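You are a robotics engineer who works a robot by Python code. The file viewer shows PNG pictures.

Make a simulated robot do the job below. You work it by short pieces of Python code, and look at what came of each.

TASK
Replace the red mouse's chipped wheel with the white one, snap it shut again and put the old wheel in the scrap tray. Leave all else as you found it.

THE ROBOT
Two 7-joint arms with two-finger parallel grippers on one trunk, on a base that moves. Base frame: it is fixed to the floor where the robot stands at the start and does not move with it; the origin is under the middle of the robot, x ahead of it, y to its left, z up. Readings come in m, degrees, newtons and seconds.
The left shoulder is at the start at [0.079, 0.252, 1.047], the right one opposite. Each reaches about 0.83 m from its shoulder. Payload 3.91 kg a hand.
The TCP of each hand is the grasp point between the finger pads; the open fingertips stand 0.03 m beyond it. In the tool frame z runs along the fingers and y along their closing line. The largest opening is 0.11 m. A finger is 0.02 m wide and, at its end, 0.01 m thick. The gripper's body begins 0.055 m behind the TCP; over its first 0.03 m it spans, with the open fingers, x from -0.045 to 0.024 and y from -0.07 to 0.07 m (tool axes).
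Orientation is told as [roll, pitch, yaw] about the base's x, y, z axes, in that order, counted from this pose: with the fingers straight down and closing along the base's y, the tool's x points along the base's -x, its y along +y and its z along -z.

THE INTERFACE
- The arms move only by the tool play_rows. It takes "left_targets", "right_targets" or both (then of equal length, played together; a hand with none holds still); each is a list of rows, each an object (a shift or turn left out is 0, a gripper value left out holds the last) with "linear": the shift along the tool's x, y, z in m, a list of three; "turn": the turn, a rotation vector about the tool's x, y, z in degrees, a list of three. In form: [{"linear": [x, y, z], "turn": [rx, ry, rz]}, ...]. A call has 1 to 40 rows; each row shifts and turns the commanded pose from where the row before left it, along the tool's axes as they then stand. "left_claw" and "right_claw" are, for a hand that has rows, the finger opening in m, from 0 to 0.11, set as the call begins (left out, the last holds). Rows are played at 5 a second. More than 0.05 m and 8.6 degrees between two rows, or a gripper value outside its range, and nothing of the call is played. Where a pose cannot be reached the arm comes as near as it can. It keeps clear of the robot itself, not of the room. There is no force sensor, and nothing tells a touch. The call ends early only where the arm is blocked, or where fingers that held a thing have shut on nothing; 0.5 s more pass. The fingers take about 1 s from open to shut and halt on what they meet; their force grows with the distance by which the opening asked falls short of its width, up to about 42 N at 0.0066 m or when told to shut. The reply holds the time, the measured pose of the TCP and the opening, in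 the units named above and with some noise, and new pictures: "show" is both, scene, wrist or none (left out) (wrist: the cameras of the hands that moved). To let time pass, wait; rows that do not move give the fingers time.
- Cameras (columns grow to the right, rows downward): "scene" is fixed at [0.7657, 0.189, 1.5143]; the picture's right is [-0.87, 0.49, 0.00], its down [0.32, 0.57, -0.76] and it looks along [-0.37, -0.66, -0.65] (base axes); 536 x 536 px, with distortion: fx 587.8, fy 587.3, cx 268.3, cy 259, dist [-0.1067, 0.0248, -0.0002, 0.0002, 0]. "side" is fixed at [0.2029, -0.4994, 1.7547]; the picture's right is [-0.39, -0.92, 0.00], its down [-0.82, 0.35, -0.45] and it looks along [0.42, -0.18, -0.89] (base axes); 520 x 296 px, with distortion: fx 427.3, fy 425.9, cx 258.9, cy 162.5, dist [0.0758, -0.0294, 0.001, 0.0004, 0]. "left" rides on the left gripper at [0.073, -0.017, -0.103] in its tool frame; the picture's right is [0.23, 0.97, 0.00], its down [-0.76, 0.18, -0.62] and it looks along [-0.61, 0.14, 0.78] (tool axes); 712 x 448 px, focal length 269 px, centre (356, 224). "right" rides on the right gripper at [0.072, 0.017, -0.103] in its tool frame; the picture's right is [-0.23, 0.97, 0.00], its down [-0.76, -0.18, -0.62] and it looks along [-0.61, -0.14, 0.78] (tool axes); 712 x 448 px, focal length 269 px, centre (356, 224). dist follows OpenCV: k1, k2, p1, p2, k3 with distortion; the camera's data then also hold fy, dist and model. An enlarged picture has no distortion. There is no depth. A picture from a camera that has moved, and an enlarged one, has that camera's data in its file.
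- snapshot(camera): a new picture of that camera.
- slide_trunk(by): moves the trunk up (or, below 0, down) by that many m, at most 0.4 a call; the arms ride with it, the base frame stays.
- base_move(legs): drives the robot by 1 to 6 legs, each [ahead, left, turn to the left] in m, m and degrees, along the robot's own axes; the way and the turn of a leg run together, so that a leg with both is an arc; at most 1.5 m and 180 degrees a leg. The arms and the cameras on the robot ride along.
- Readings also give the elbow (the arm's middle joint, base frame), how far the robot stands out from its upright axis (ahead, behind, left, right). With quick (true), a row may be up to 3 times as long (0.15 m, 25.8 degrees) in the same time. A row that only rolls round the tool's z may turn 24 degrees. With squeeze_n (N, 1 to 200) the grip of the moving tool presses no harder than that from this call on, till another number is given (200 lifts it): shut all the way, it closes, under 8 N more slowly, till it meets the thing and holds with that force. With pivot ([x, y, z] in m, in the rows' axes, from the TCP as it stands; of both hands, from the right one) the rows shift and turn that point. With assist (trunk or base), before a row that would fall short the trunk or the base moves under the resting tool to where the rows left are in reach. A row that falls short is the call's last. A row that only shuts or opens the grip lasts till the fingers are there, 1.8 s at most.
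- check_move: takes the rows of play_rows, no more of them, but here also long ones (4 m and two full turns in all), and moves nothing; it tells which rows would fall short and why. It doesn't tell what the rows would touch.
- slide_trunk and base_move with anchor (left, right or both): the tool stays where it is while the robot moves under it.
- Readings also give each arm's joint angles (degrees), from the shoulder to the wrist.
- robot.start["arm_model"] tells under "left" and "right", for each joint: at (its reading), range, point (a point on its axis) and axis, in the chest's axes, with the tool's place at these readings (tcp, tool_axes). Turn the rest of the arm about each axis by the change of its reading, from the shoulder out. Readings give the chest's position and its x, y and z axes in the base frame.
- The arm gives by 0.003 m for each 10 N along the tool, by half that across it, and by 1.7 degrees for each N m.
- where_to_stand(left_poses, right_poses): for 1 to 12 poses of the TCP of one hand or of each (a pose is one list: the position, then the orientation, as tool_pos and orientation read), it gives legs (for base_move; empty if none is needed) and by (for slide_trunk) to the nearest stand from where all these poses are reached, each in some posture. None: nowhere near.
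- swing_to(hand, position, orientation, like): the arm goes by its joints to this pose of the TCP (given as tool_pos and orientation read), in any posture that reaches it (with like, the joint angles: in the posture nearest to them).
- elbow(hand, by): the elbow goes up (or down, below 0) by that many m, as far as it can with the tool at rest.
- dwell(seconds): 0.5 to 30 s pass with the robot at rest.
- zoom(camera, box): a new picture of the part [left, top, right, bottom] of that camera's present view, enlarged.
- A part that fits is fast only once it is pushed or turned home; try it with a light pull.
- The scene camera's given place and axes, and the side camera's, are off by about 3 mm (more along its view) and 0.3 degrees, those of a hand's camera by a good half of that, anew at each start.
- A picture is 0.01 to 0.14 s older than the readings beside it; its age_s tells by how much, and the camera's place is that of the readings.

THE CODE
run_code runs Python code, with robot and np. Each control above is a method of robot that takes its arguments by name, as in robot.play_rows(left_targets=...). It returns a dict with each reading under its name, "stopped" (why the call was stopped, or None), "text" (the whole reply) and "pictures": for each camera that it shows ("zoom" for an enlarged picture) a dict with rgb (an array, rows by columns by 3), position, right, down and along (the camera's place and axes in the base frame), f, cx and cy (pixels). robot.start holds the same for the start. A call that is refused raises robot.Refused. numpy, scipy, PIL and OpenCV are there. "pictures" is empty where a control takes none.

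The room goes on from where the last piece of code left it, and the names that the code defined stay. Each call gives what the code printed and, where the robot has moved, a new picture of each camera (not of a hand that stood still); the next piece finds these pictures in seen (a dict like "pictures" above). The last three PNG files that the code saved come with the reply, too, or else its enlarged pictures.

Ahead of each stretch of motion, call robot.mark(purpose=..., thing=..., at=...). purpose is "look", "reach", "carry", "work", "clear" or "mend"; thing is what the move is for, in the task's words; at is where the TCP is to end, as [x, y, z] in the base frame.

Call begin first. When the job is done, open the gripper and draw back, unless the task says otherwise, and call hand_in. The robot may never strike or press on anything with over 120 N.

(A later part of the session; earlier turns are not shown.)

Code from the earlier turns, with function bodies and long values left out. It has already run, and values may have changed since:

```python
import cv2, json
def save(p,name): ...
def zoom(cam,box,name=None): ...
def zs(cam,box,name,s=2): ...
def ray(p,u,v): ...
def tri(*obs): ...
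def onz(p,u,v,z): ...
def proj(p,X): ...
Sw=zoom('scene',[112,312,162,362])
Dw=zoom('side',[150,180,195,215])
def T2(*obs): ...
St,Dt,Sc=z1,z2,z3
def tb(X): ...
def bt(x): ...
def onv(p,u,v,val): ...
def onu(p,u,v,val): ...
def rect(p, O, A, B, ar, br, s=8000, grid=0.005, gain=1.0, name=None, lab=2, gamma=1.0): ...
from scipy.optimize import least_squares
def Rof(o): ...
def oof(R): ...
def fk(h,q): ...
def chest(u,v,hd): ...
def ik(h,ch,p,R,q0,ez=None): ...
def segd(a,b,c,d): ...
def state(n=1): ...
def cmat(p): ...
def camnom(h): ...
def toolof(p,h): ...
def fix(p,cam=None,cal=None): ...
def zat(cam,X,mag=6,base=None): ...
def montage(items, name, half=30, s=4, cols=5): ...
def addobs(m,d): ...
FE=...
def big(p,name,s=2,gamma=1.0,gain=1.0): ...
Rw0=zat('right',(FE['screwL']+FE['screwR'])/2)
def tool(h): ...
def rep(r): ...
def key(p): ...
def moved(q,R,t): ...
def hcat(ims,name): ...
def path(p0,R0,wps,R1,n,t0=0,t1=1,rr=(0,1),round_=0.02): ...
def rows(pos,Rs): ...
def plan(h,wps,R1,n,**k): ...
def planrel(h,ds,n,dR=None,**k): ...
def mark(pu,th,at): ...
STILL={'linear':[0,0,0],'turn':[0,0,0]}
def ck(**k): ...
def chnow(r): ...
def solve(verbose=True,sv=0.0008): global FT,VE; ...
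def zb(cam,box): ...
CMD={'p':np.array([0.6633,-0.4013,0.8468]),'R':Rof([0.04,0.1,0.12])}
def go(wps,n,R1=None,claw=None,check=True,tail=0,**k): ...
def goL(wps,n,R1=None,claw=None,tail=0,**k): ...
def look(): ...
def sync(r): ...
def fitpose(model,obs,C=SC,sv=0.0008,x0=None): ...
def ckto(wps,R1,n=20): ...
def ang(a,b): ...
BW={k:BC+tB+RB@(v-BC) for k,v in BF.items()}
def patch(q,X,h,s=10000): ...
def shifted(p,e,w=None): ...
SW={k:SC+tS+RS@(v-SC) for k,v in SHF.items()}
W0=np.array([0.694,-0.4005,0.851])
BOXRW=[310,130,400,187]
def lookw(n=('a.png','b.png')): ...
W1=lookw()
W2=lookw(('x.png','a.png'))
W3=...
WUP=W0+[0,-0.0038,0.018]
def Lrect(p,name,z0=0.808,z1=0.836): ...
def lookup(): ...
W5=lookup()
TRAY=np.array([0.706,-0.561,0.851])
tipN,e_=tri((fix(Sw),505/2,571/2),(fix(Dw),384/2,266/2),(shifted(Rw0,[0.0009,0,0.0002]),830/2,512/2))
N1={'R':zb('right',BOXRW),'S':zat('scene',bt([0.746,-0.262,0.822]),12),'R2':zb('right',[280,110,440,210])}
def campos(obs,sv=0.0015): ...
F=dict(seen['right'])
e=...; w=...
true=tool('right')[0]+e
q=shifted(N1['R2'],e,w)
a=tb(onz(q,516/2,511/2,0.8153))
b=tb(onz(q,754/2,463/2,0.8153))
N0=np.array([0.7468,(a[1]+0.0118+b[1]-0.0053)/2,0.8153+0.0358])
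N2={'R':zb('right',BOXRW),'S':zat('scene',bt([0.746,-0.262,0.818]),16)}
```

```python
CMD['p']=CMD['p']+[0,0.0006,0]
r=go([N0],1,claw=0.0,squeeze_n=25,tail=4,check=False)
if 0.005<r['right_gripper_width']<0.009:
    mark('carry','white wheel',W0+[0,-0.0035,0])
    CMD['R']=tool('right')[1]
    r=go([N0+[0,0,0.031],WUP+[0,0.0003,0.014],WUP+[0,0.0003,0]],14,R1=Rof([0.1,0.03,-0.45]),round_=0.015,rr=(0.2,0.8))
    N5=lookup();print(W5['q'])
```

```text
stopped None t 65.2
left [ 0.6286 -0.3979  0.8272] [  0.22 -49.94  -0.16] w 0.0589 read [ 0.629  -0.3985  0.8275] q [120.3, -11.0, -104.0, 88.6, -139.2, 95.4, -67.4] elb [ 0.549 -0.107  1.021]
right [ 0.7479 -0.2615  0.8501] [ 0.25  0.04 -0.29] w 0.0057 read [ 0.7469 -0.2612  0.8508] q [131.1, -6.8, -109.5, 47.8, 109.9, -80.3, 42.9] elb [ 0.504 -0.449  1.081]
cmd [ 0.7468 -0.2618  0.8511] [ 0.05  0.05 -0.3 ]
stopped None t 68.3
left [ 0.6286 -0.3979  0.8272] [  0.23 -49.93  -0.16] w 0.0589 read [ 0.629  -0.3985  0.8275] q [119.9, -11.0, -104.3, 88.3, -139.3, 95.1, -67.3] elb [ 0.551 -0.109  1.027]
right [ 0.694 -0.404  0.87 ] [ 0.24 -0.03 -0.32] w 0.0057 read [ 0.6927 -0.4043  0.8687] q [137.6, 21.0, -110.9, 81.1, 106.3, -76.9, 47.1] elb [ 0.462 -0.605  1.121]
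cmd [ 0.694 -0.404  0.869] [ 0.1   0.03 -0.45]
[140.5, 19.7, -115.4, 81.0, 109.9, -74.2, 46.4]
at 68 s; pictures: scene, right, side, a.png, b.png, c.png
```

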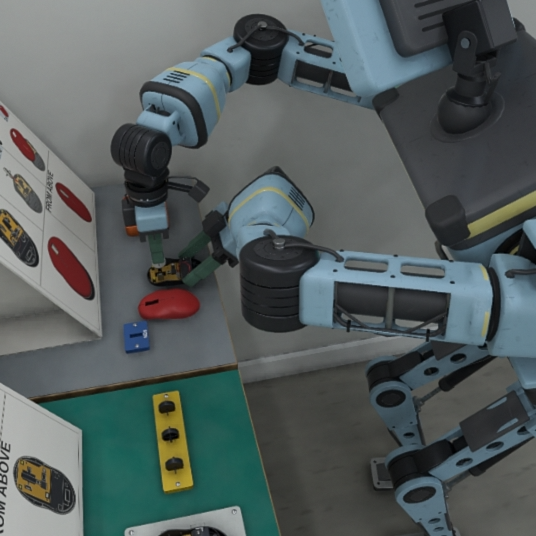

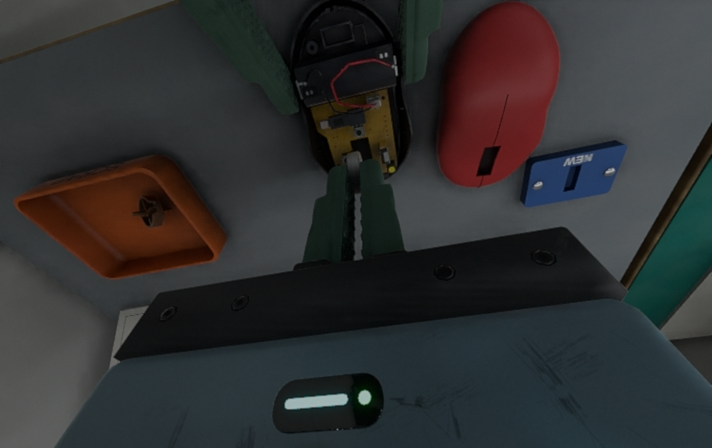

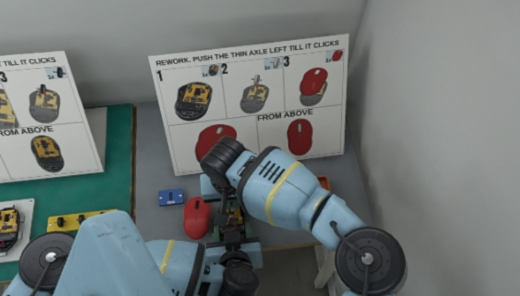

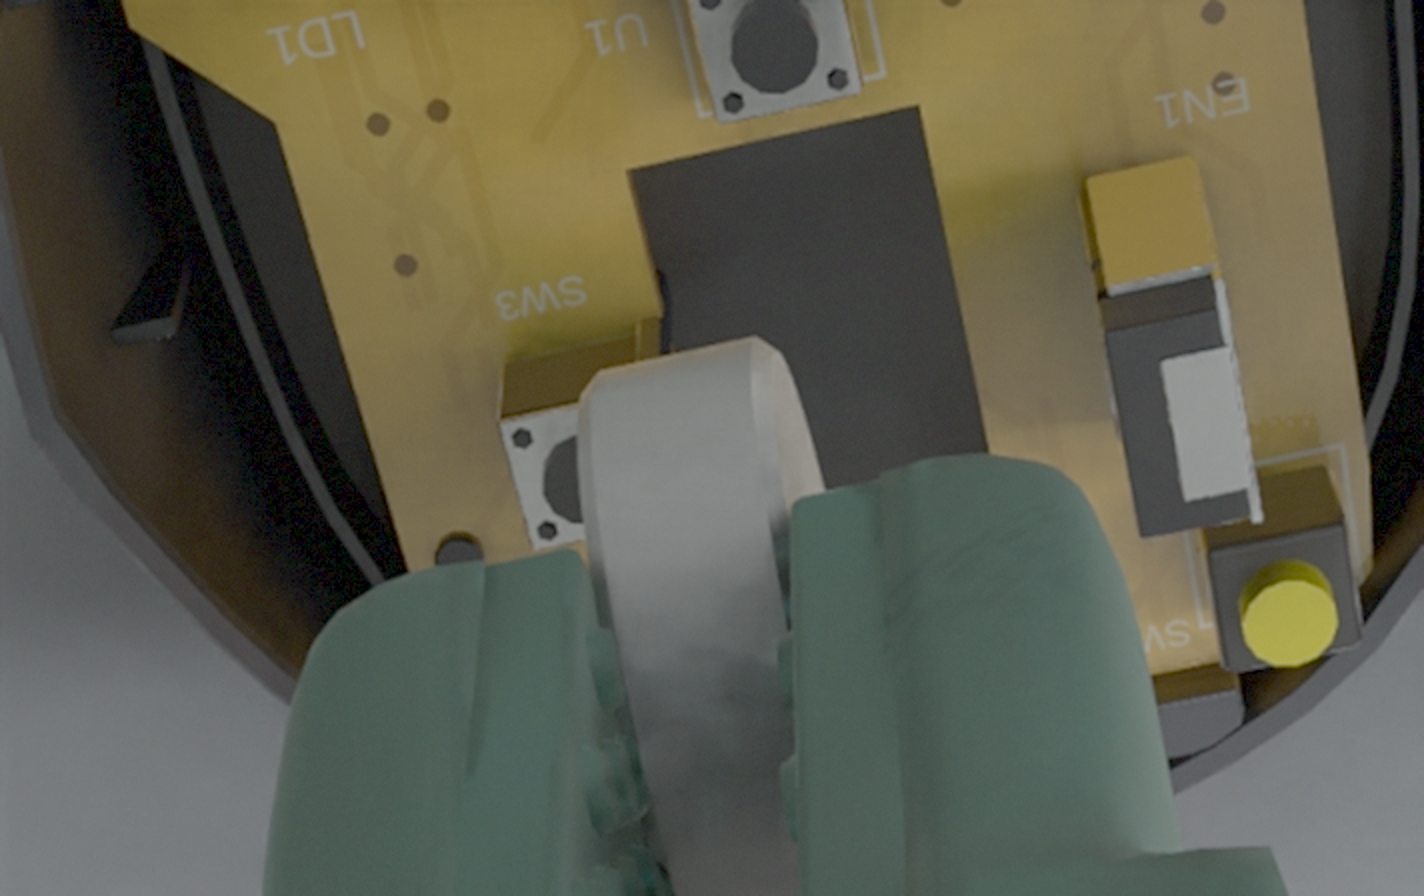

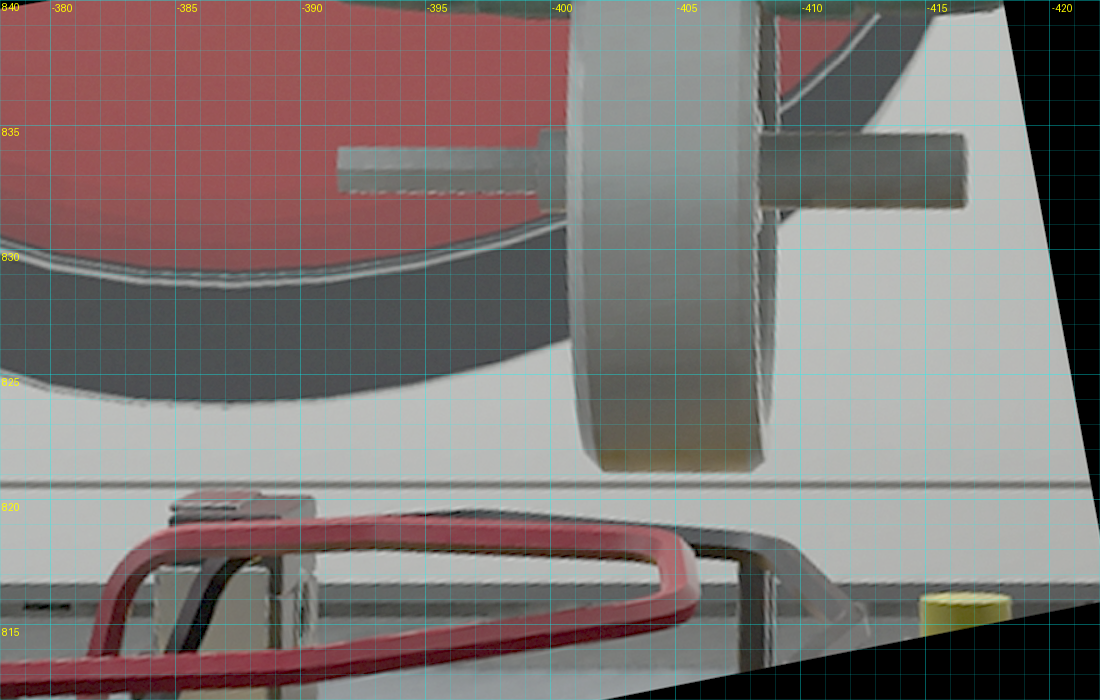

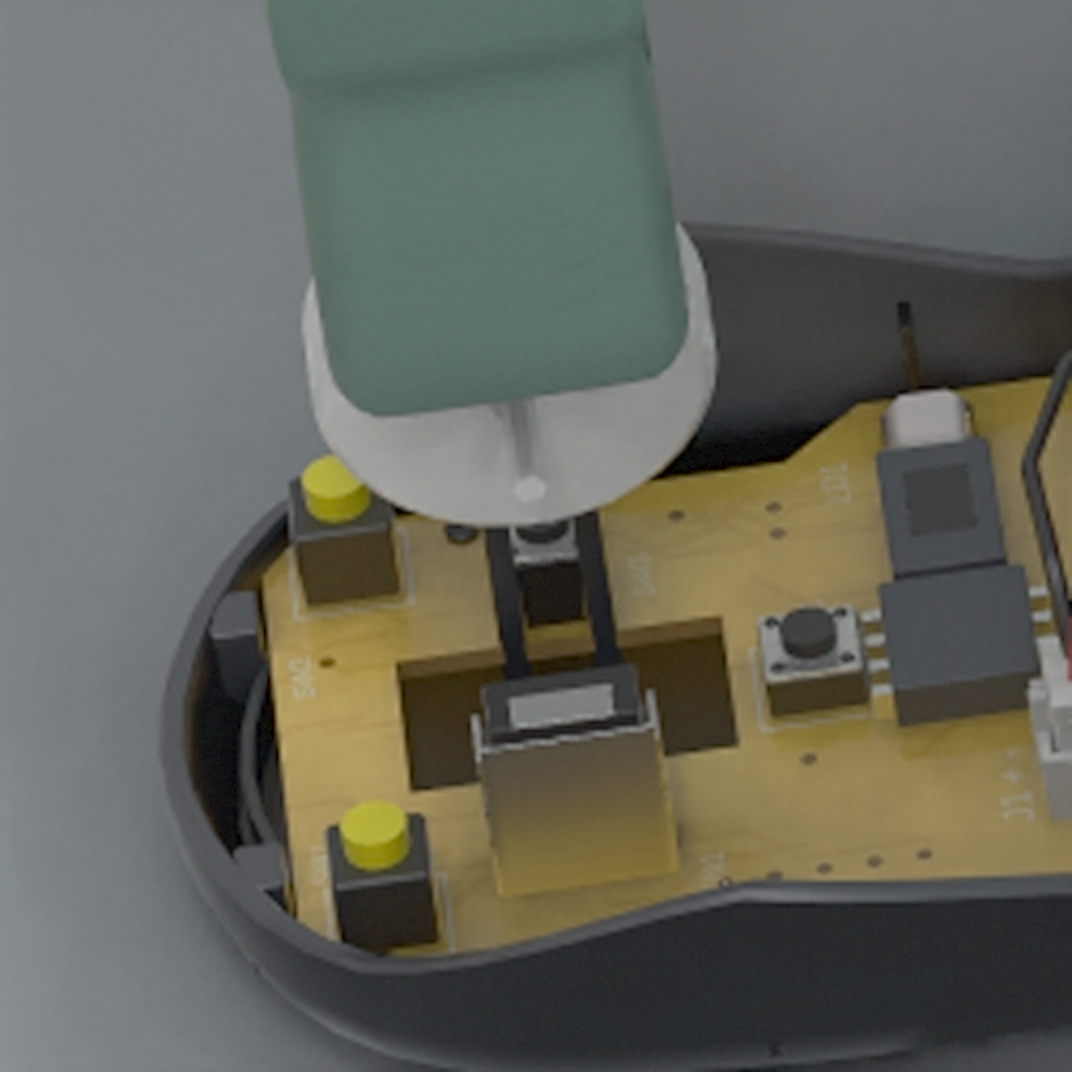

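```python
p=CMD['p'].copy()
r=go([p+[-0.0001,0.001,-0.002],p+[-0.0001,0.001,-0.0113]],6,round_=0.0005)
N4=lookw(('a.png','b.png'));big(N4['S'],'a.png',gamma=.6);
```

```text
stopped None t 69.8
left [ 0.6286 -0.3979  0.8272] [  0.22 -49.93  -0.16] w 0.0589 read [ 0.6289 -0.3985  0.8275] q [119.9, -11.0, -104.3, 88.3, -139.3, 95.1, -67.3] elb [ 0.551 -0.109  1.027]
right [ 0.6942 -0.4039  0.8567] [ 0.25  0.01 -0.31] w 0.0057 read [ 0.6933 -0.4033  0.8571] q [136.4, 20.8, -111.2, 81.1, 105.5, -76.0, 47.4] elb [ 0.467 -0.602  1.114]
cmd [ 0.6939 -0.403   0.8577] [ 0.1   0.03 -0.45]
at 70 s; pictures: scene, right, side, b.png, a.png
```

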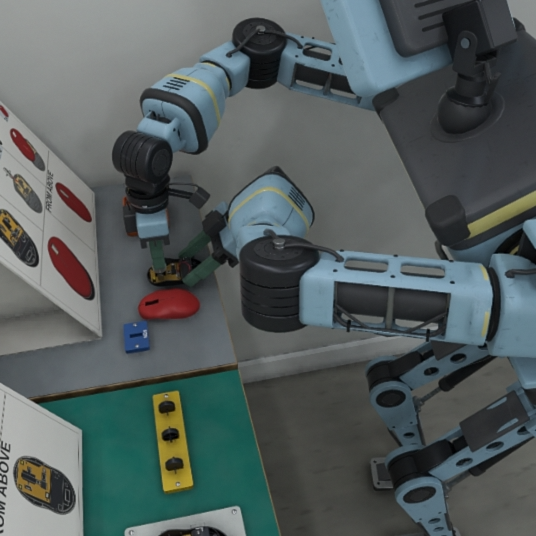

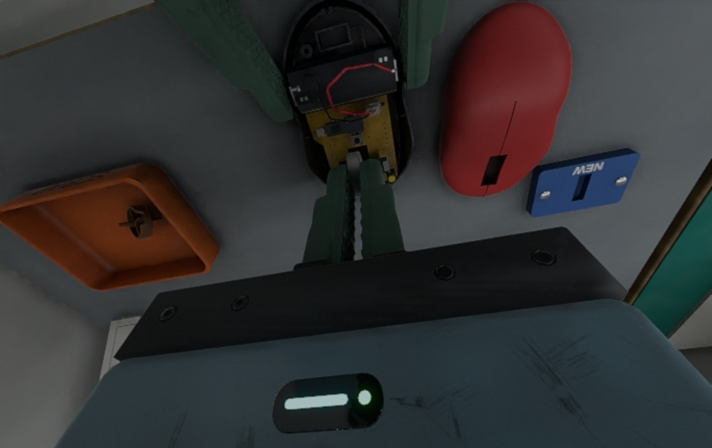

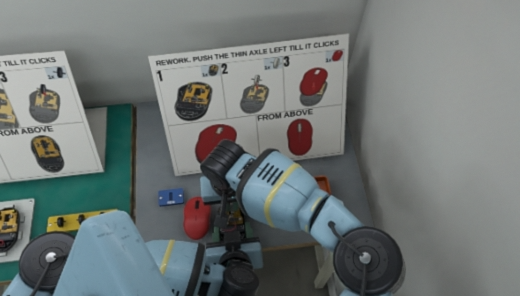

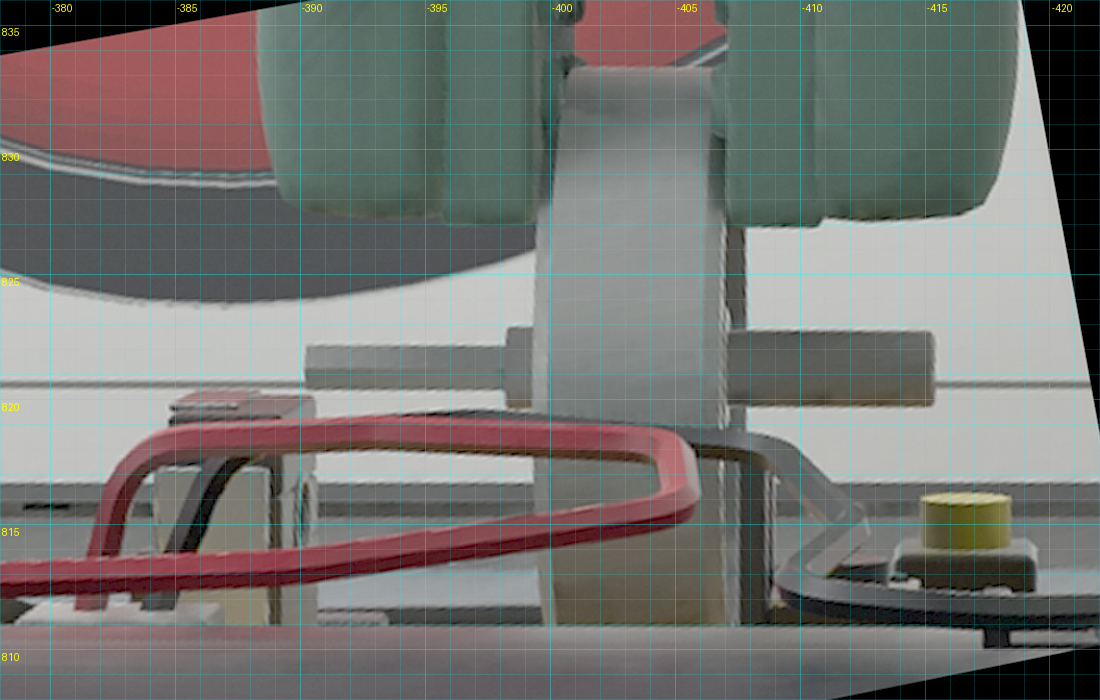

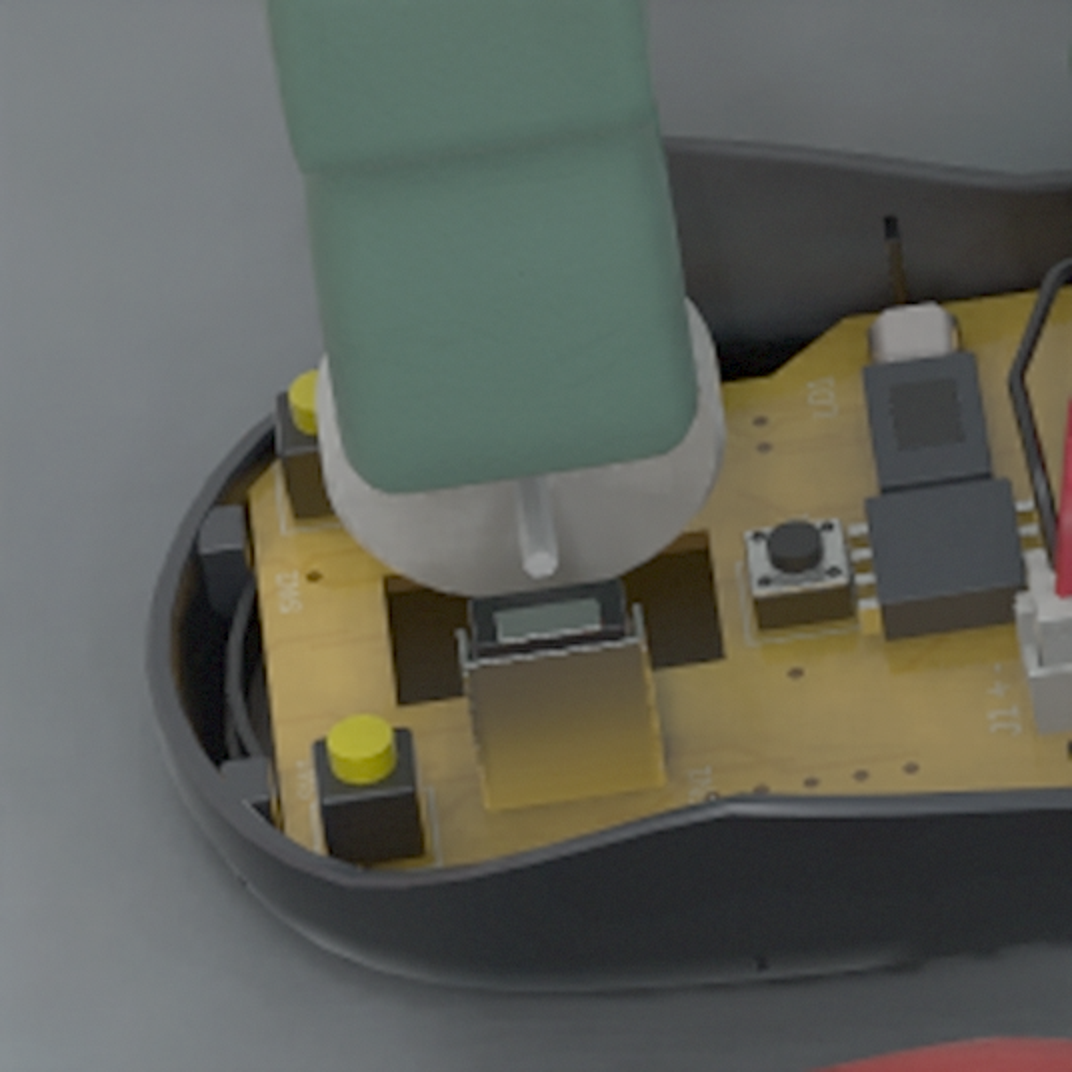

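```python
p=CMD['p'].copy()
r=go([p+[-0.00005,-0.00035,-0.0005],p+[-0.00005,-0.00035,-0.006]],6,round_=0.0002)
N3=lookw(('a.png','b.png'))
hcat([big(W3['S'],'c.png',s=1,gamma=.6),big(N3['S'],'c.png',s=1,gamma=.6)],'c.png')
hcat([big(W3['R'],'a.png',s=1,gamma=.5),big(N3['R'],'a.png',s=1,gamma=.5)],'a.png')
```

```text
stopped None t 71.1
left [ 0.6286 -0.3979  0.8272] [  0.23 -49.93  -0.16] w 0.0589 read [ 0.629  -0.3985  0.8275] q [119.9, -11.0, -104.3, 88.3, -139.3, 95.1, -67.3] elb [ 0.551 -0.109  1.027]
right [ 0.6946 -0.4031  0.8513] [ 0.31 -0.11 -0.22] w 0.0057 read [ 0.6946 -0.4036  0.8532] q [135.9, 20.7, -111.3, 81.0, 105.0, -75.6, 47.5] elb [ 0.47  -0.602  1.109]
cmd [ 0.6938 -0.4034  0.8517] [ 0.1   0.03 -0.45]
at 71 s; pictures: scene, right, side, b.png, c.png, a.png
```

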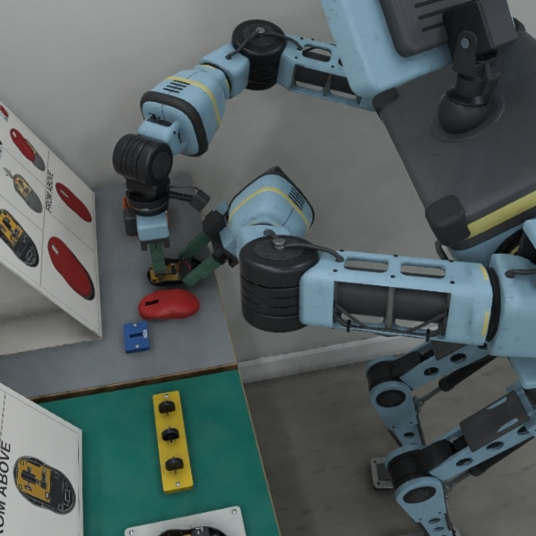

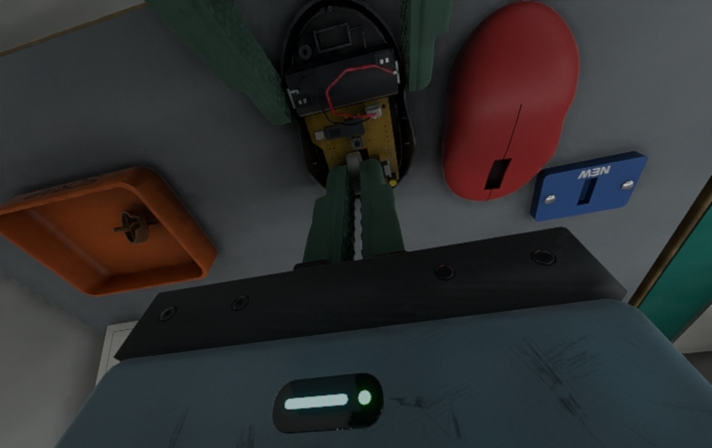

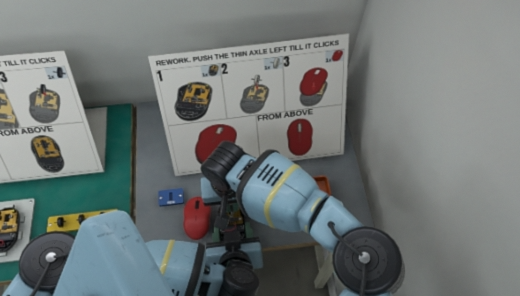

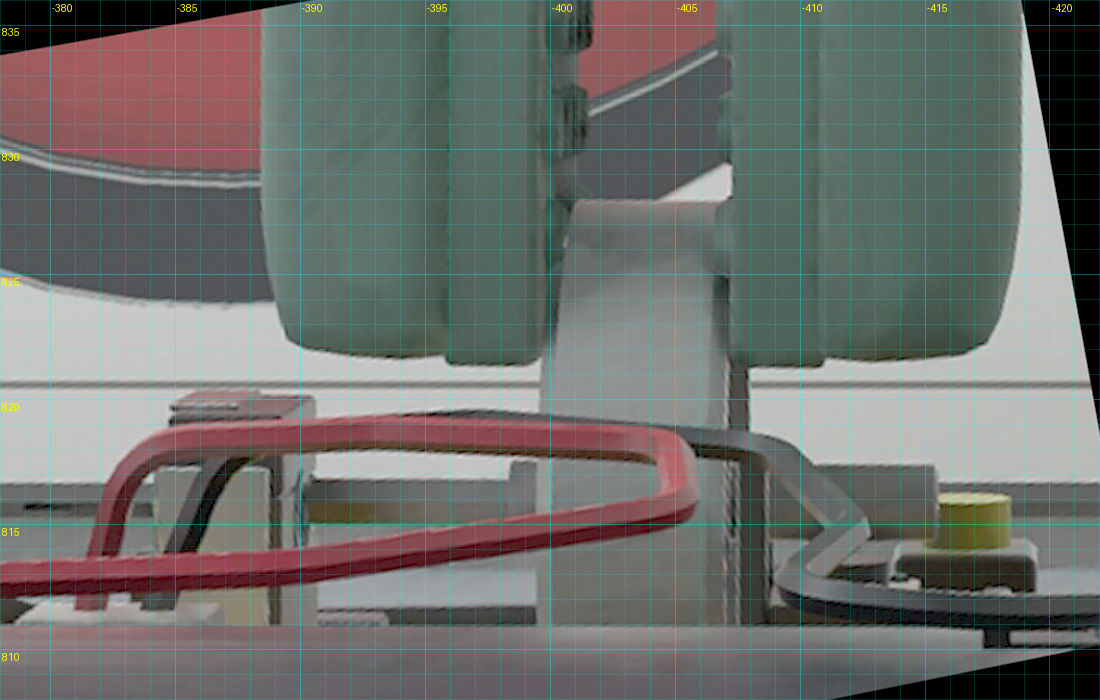

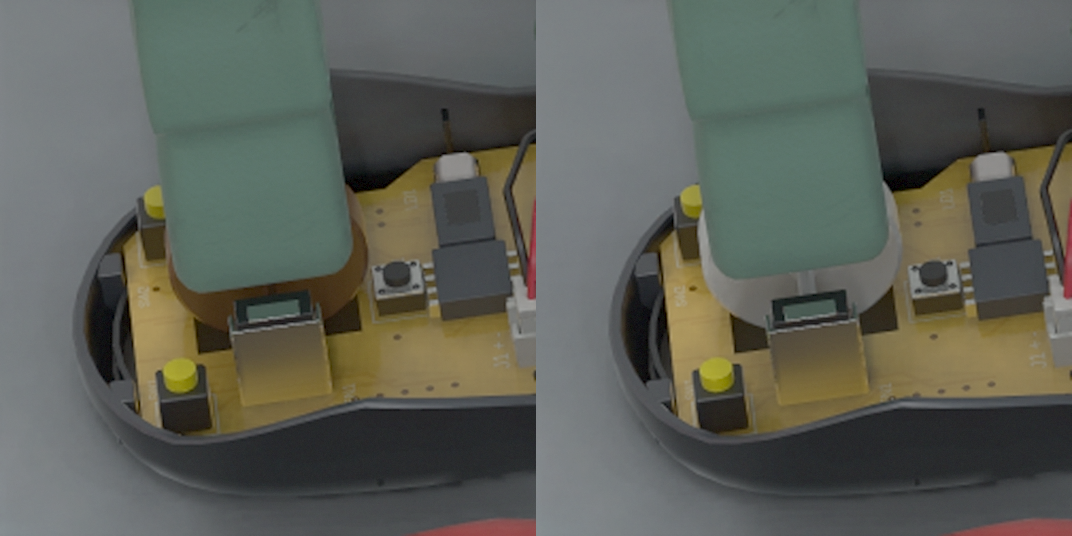

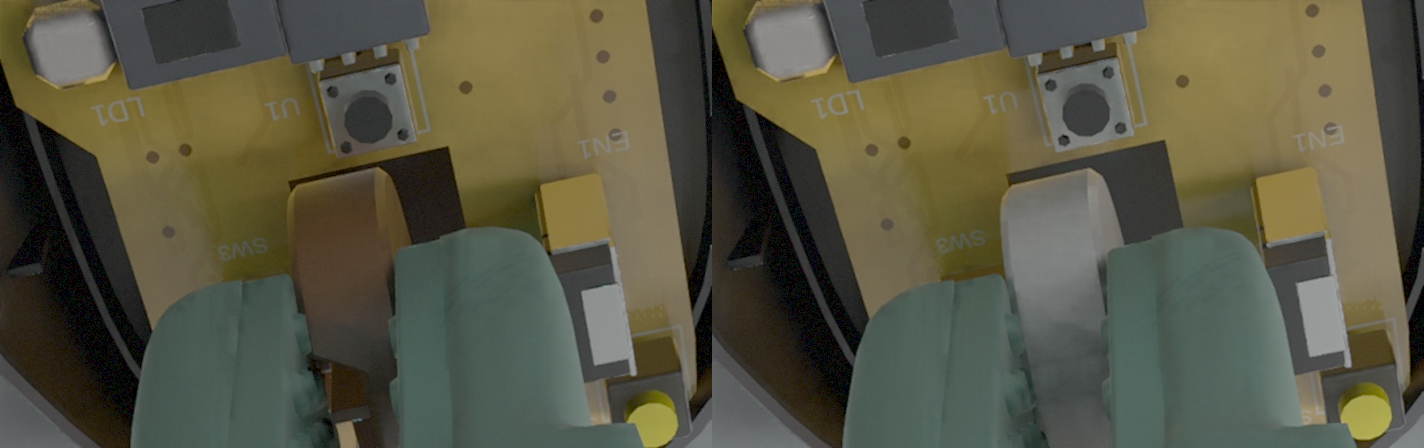

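```python
p=CMD['p'].copy()
mark('work','white wheel',p+[0,0.0043,-0.0006])
r=go([p+[-0.0001,0,-0.0006],p+[-0.0001,0.0008,-0.0006]],4,round_=0.0001)
N3=lookw(('a.png','b.png'))
hcat([big(W3['S'],'c.png',s=1,gamma=.6),big(N3['S'],'c.png',s=1,gamma=.6)],'c.png')
hcat([big(W3['R'],'a.png',s=1,gamma=.5),big(N3['R'],'a.png',s=1,gamma=.5)],'a.png')
```

```text
stopped None t 72.0
left [ 0.6286 -0.398   0.8272] [  0.27 -49.93  -0.21] w 0.0589 read [ 0.629  -0.3985  0.8275] q [119.9, -11.0, -104.3, 88.3, -139.3, 95.1, -67.3] elb [ 0.551 -0.109  1.027]
right [ 0.6942 -0.403   0.8517] [ 0.25  0.07 -0.27] w 0.0057 read [ 0.6942 -0.4033  0.8523] q [135.8, 20.7, -111.3, 81.0, 104.9, -75.6, 47.5] elb [ 0.47  -0.602  1.109]
cmd [ 0.6937 -0.4026  0.8511] [ 0.1   0.03 -0.45]
at 72 s; pictures: scene, side, b.png, c.png, a.png
```

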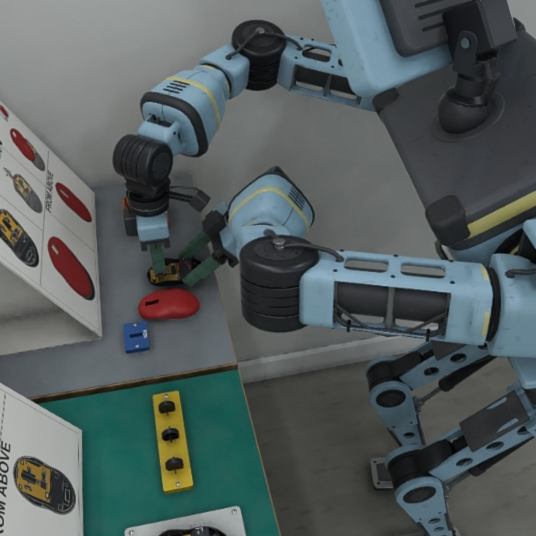

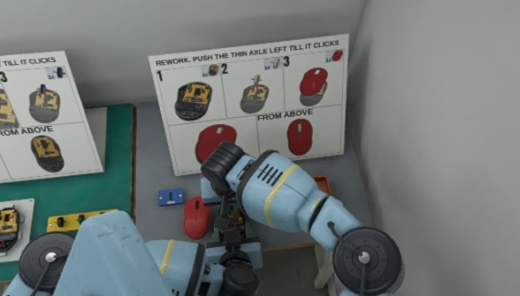

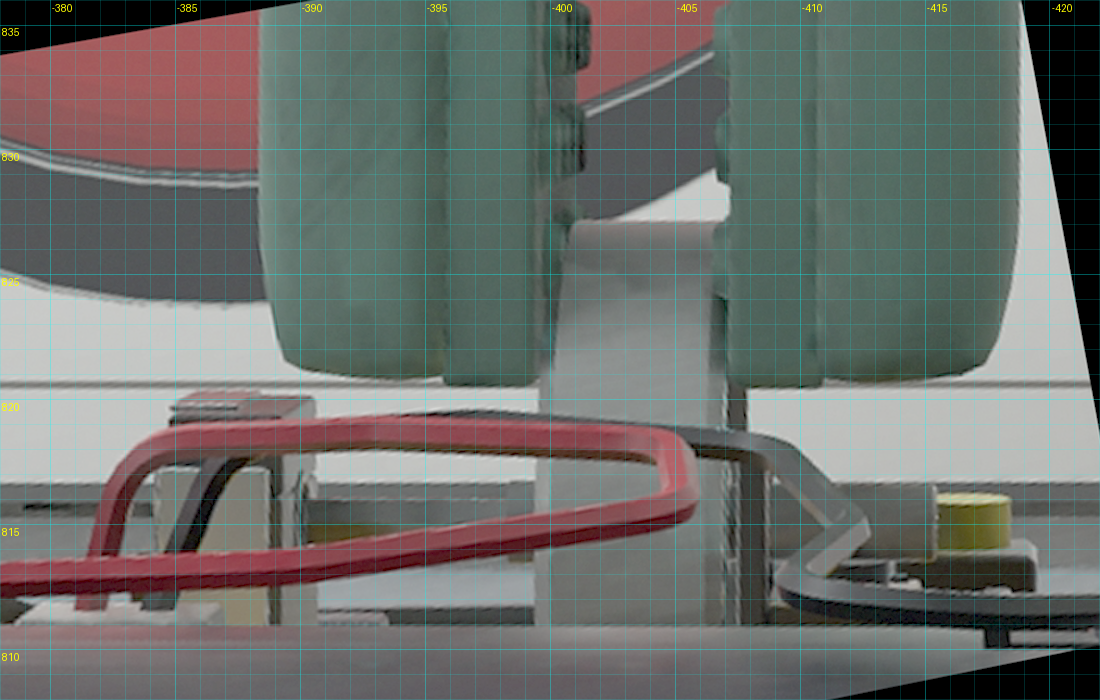

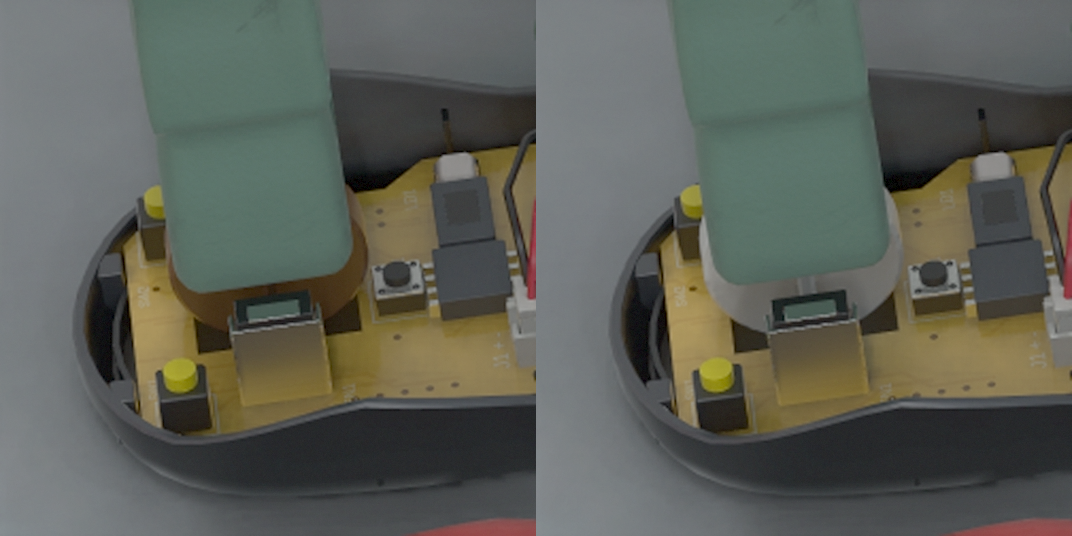

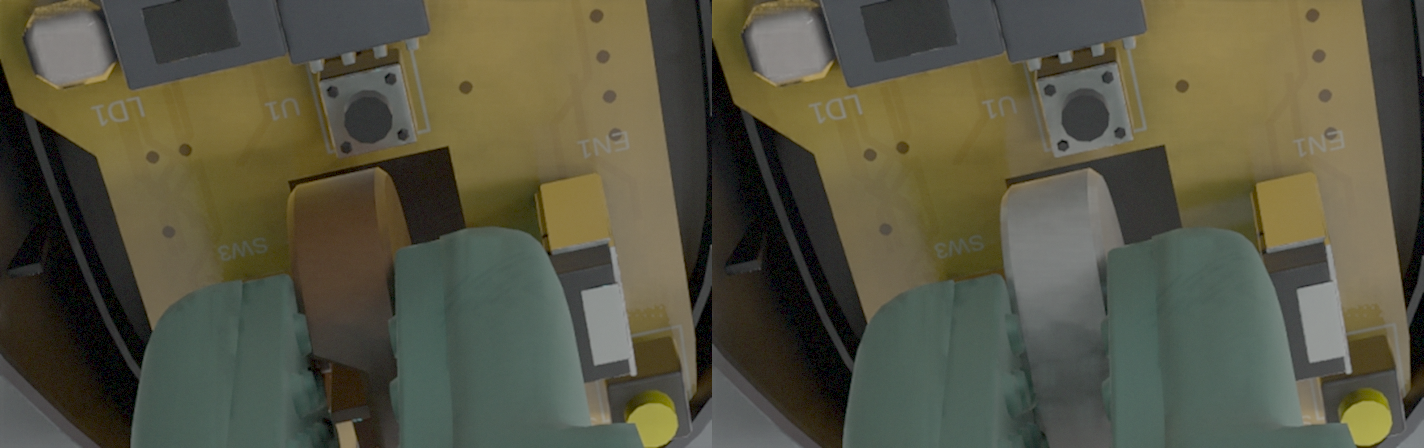

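```python
p=CMD['p'].copy()
r=go([p+[0,0.0042,0.00005]],6)
N2=lookw(('a.png','b.png'))
hcat([big(W2['S'],'c.png',s=1,gamma=.6),big(N2['S'],'c.png',s=1,gamma=.6)],'c.png')
hcat([big(W2['R'],'a.png',s=1,gamma=.5),big(N2['R'],'a.png',s=1,gamma=.5)],'a.png')
```

```text
stopped None t 73.3
left [ 0.6283 -0.3982  0.829 ] [  0.23 -49.93  -0.15] w 0.0589 read [ 0.6289 -0.3983  0.8275] q [120.1, -11.0, -104.1, 88.4, -139.2, 95.4, -67.3] elb [ 0.551 -0.109  1.027]
right [ 0.6944 -0.3998  0.8515] [ 0.22  0.06 -0.35] w 0.0057 read [ 0.6933 -0.4004  0.8515] q [137.2, 19.8, -113.2, 81.0, 106.7, -74.5, 47.5] elb [ 0.471 -0.601  1.116]
cmd [ 0.6937 -0.3984  0.8511] [ 0.1   0.03 -0.45]
at 73 s; pictures: scene, right, side, b.png, c.png, a.png
```

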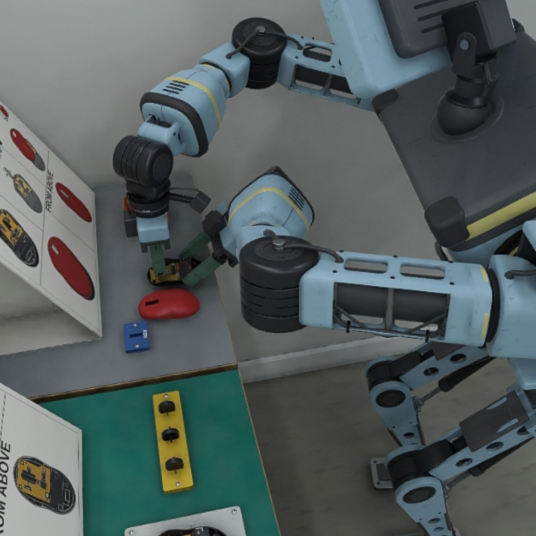

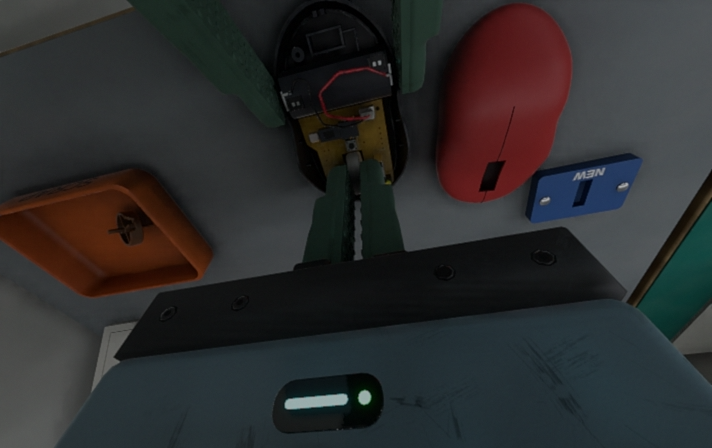

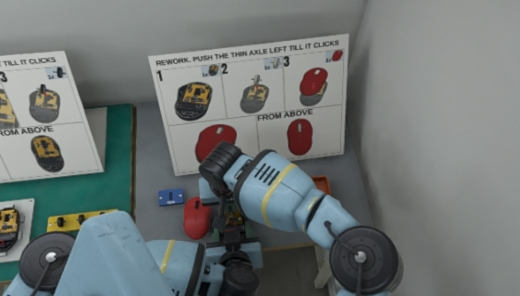

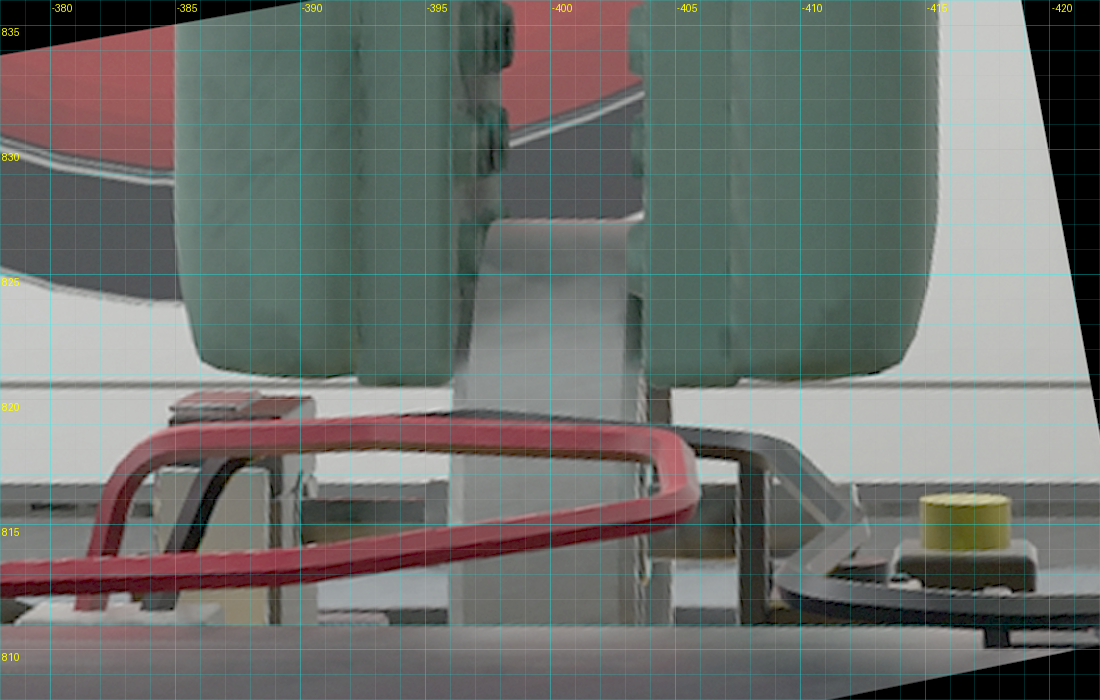

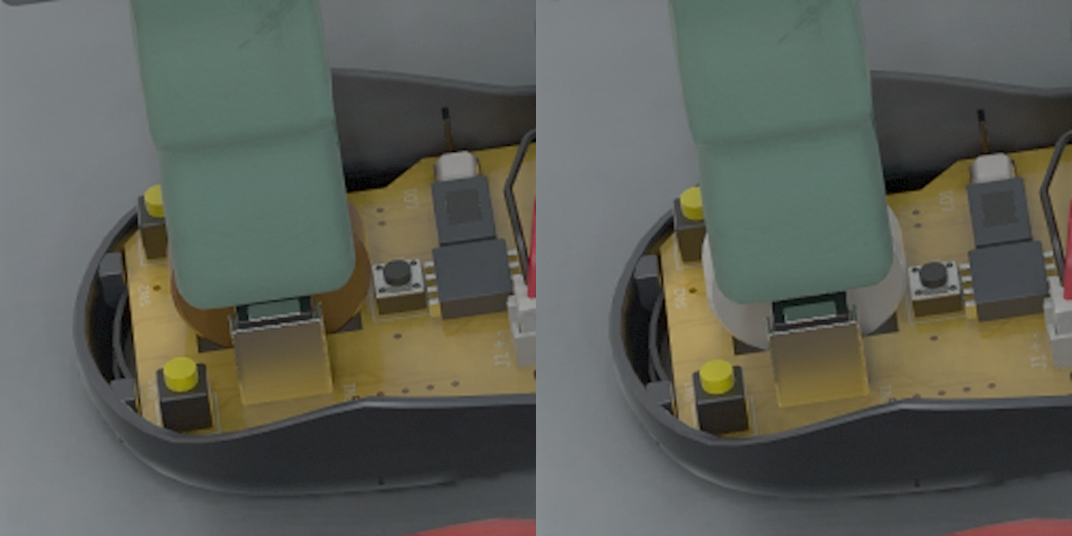

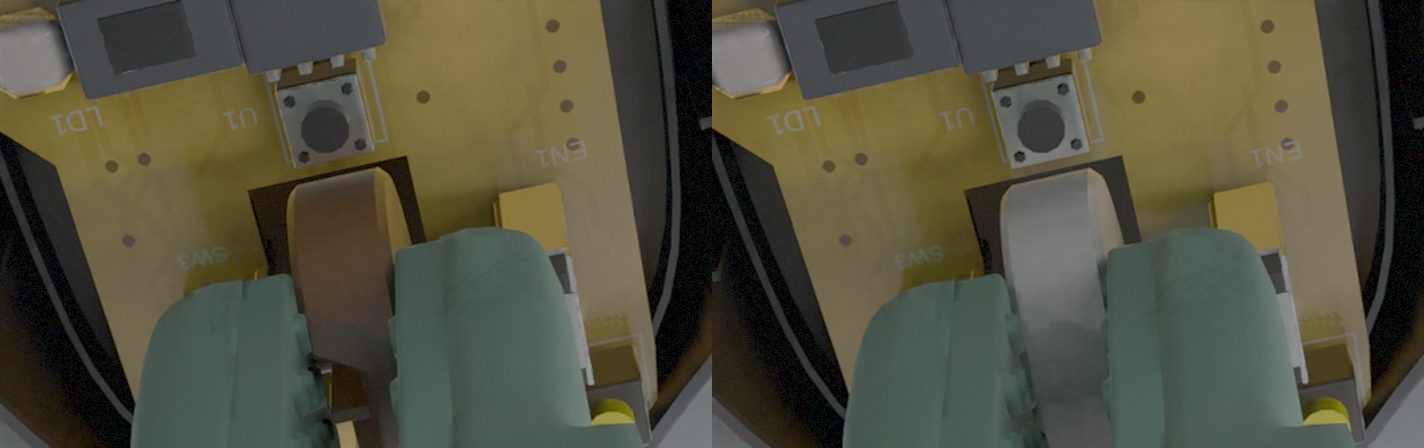

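```python
p=CMD['p'].copy()
r=go([p+[0,0.0015,0]],4)
N6=lookw(('a.png','b.png'))
hcat([big(W2['S'],'c.png',s=1,gamma=.6),big(N6['S'],'c.png',s=1,gamma=.6)],'c.png')
hcat([big(W2['R'],'a.png',s=1,gamma=.5),big(N6['R'],'a.png',s=1,gamma=.5)],'a.png')
def shift2(a,b,box):
    l,t,r_,bo=box;g=lambda p:cv2.GaussianBlur(np.sqrt(p['rgb'].astype(np.float32)).mean(2),(0,0),1.0)
    A,B=g(a),g(b);m=25;l0,t0=max(l-m,0),max(t-m,0)
    c=cv2.matchTemplate(B[t0:bo+m,l0:r_+m],A[t:bo,l:r_],cv2.TM_CCOEFF_NORMED);y,x=np.unravel_index(c.argmax(),c.shape)
    sub=lambda a,b,c:0.5*(a-c)/(a-2*b+c)
    try:return np.array([x+sub(*c[y,x-1:x+2])+l0-l,y+sub(*c[y-1:y+2,x])+t0-t,c.max()]).round(2)
    except Exception:return None
for n,X in[('W1',W1),('W3',W3),('N3',N3),('N2',N2),('N6',N6)]:print(n,'base in scene',shift2(W2['S'],X['S'],(140,350,240,440)),'base in right cam',shift2(W2['R'],X['R'],(265,60,440,160)))
```

```text
stopped None t 74.2
left [ 0.6285 -0.3995  0.8279] [  0.11 -49.92   0.35] w 0.0589 read [ 0.6291 -0.3998  0.8275] q [120.1, -11.1, -104.1, 88.2, -139.1, 95.6, -67.2] elb [ 0.553 -0.107  1.021]
right [ 0.6933 -0.3996  0.852 ] [-0.01  0.1  -0.35] w 0.0057 read [ 0.6931 -0.3989  0.8513] q [137.2, 19.6, -113.2, 80.8, 106.6, -74.7, 47.6] elb [ 0.469 -0.6    1.117]
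cmd [ 0.6937 -0.3969  0.8511] [ 0.1   0.03 -0.45]
W1 base in scene [0.3  0.51 0.99] base in right cam [ 3.69 -1.87  0.97]
W3 base in scene [-0.45  1.29  0.99] base in right cam None
N3 base in scene [0.15 0.52 0.98] base in right cam None
N2 base in scene [0.29 2.24 0.98] base in right cam [4.02 0.07 0.9 ]
N6 base in scene [-0.85  5.25  0.98] base in right cam [0.3  1.55 0.9 ]
at 74 s; pictures: scene, side, b.png, c.png, a.png
```

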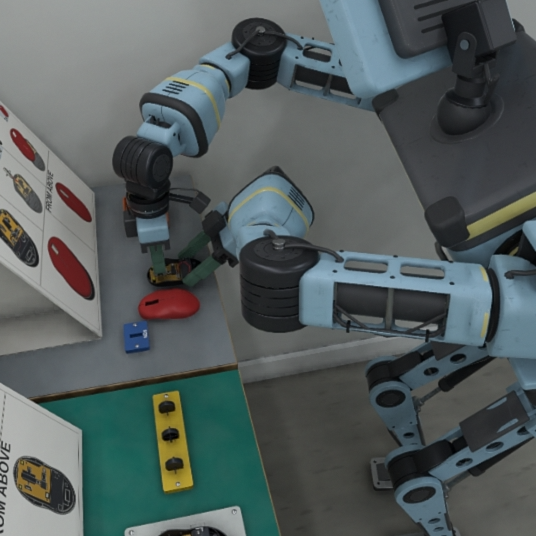

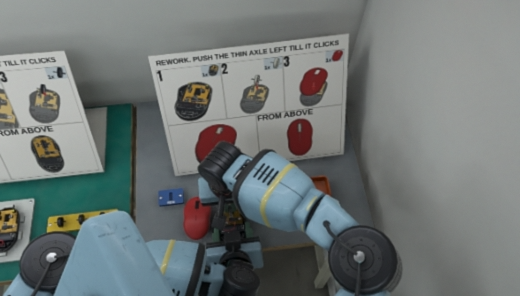

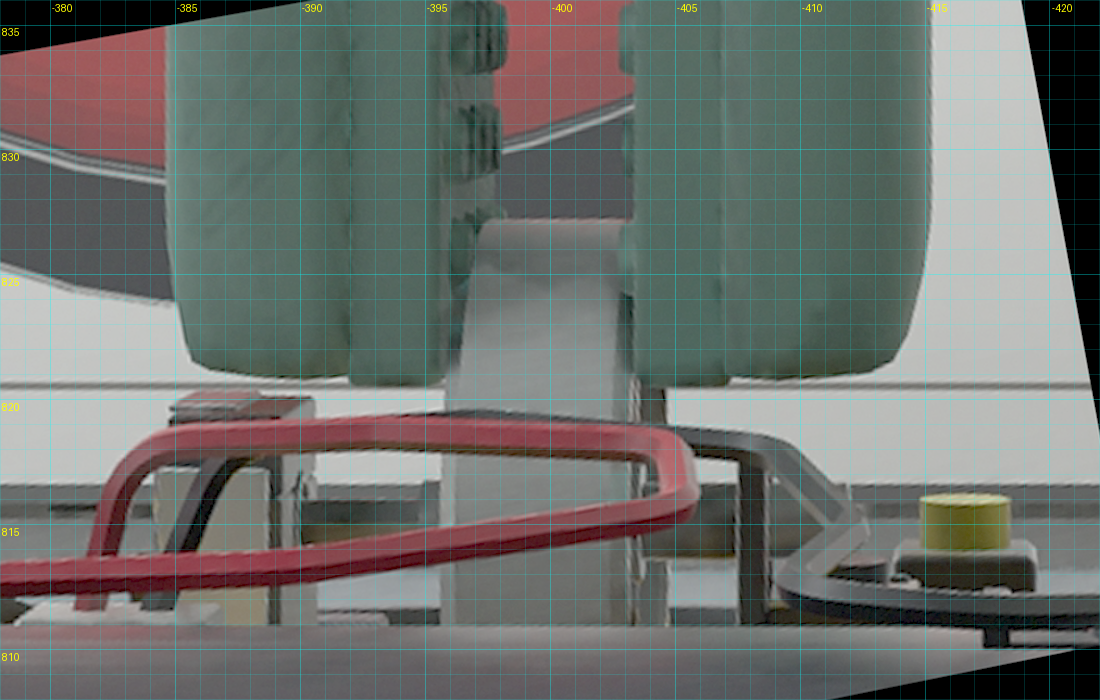

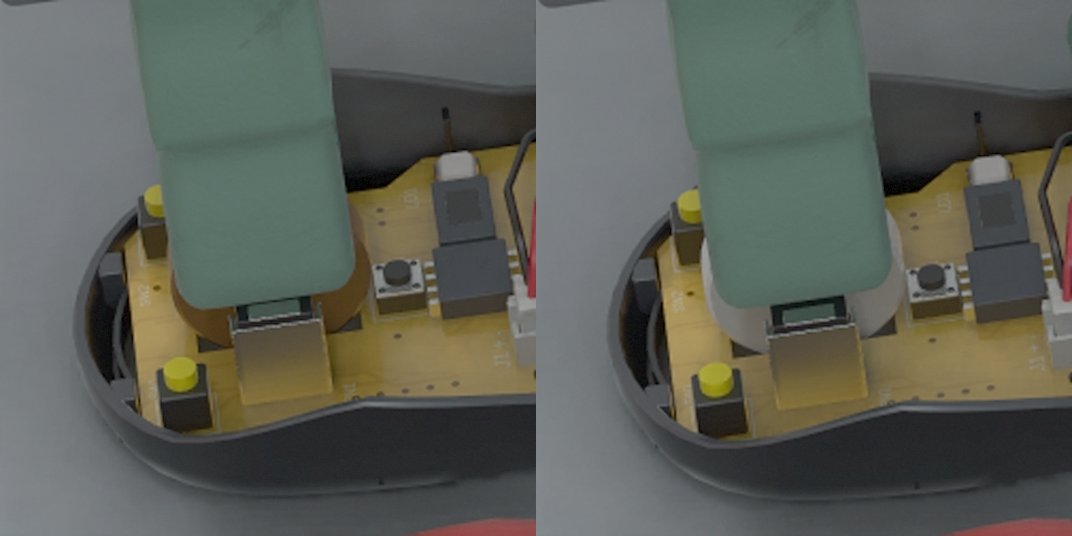

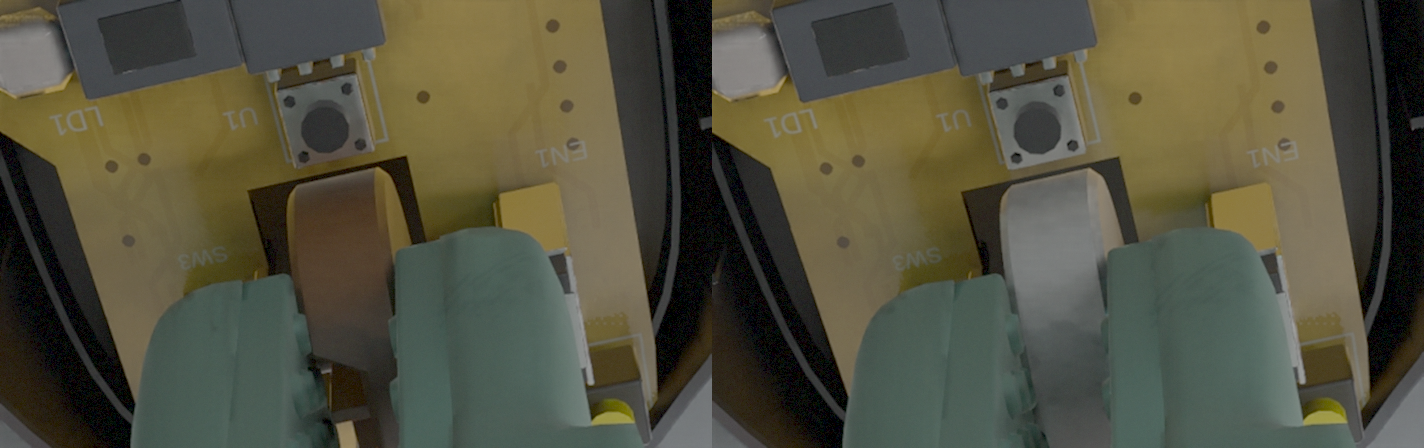

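```python
p=CMD['p'].copy()
mark('work','white wheel',p+[0,-0.0029,0])
r=go([p+[0,-0.0029,0]],5)
N7=lookw(('a.png','b.png'))
hcat([big(W2['R'],'a.png',s=1,gamma=.5),big(N7['R'],'a.png',s=1,gamma=.5)],'a.png')
for n,X in[('N6',N6),('N7',N7)]:print(n,'base in scene',shift2(W2['S'],X['S'],(140,350,240,440)),'base in right cam',shift2(W2['R'],X['R'],(265,60,440,160)))
```

```text
stopped None t 75.3
left [ 0.6285 -0.4001  0.8275] [  0.23 -50.05   0.01] w 0.0589 read [ 0.6288 -0.4001  0.8275] q [120.1, -11.2, -104.2, 88.2, -139.2, 95.4, -67.3] elb [ 0.549 -0.11   1.02 ]
right [ 0.6926 -0.3993  0.8509] [ 0.22  0.04 -0.35] w 0.0057 read [ 0.6935 -0.3998  0.8519] q [137.1, 20.0, -113.0, 81.0, 106.6, -74.5, 47.5] elb [ 0.471 -0.599  1.117]
cmd [ 0.6937 -0.3998  0.8511] [ 0.1   0.03 -0.45]
N6 base in scene [-0.85  5.25  0.98] base in right cam [0.3  1.55 0.9 ]
N7 base in scene [-0.18  1.87  0.98] base in right cam [1.15 1.41 0.9 ]
at 75 s; pictures: scene, side, b.png, a.png
```

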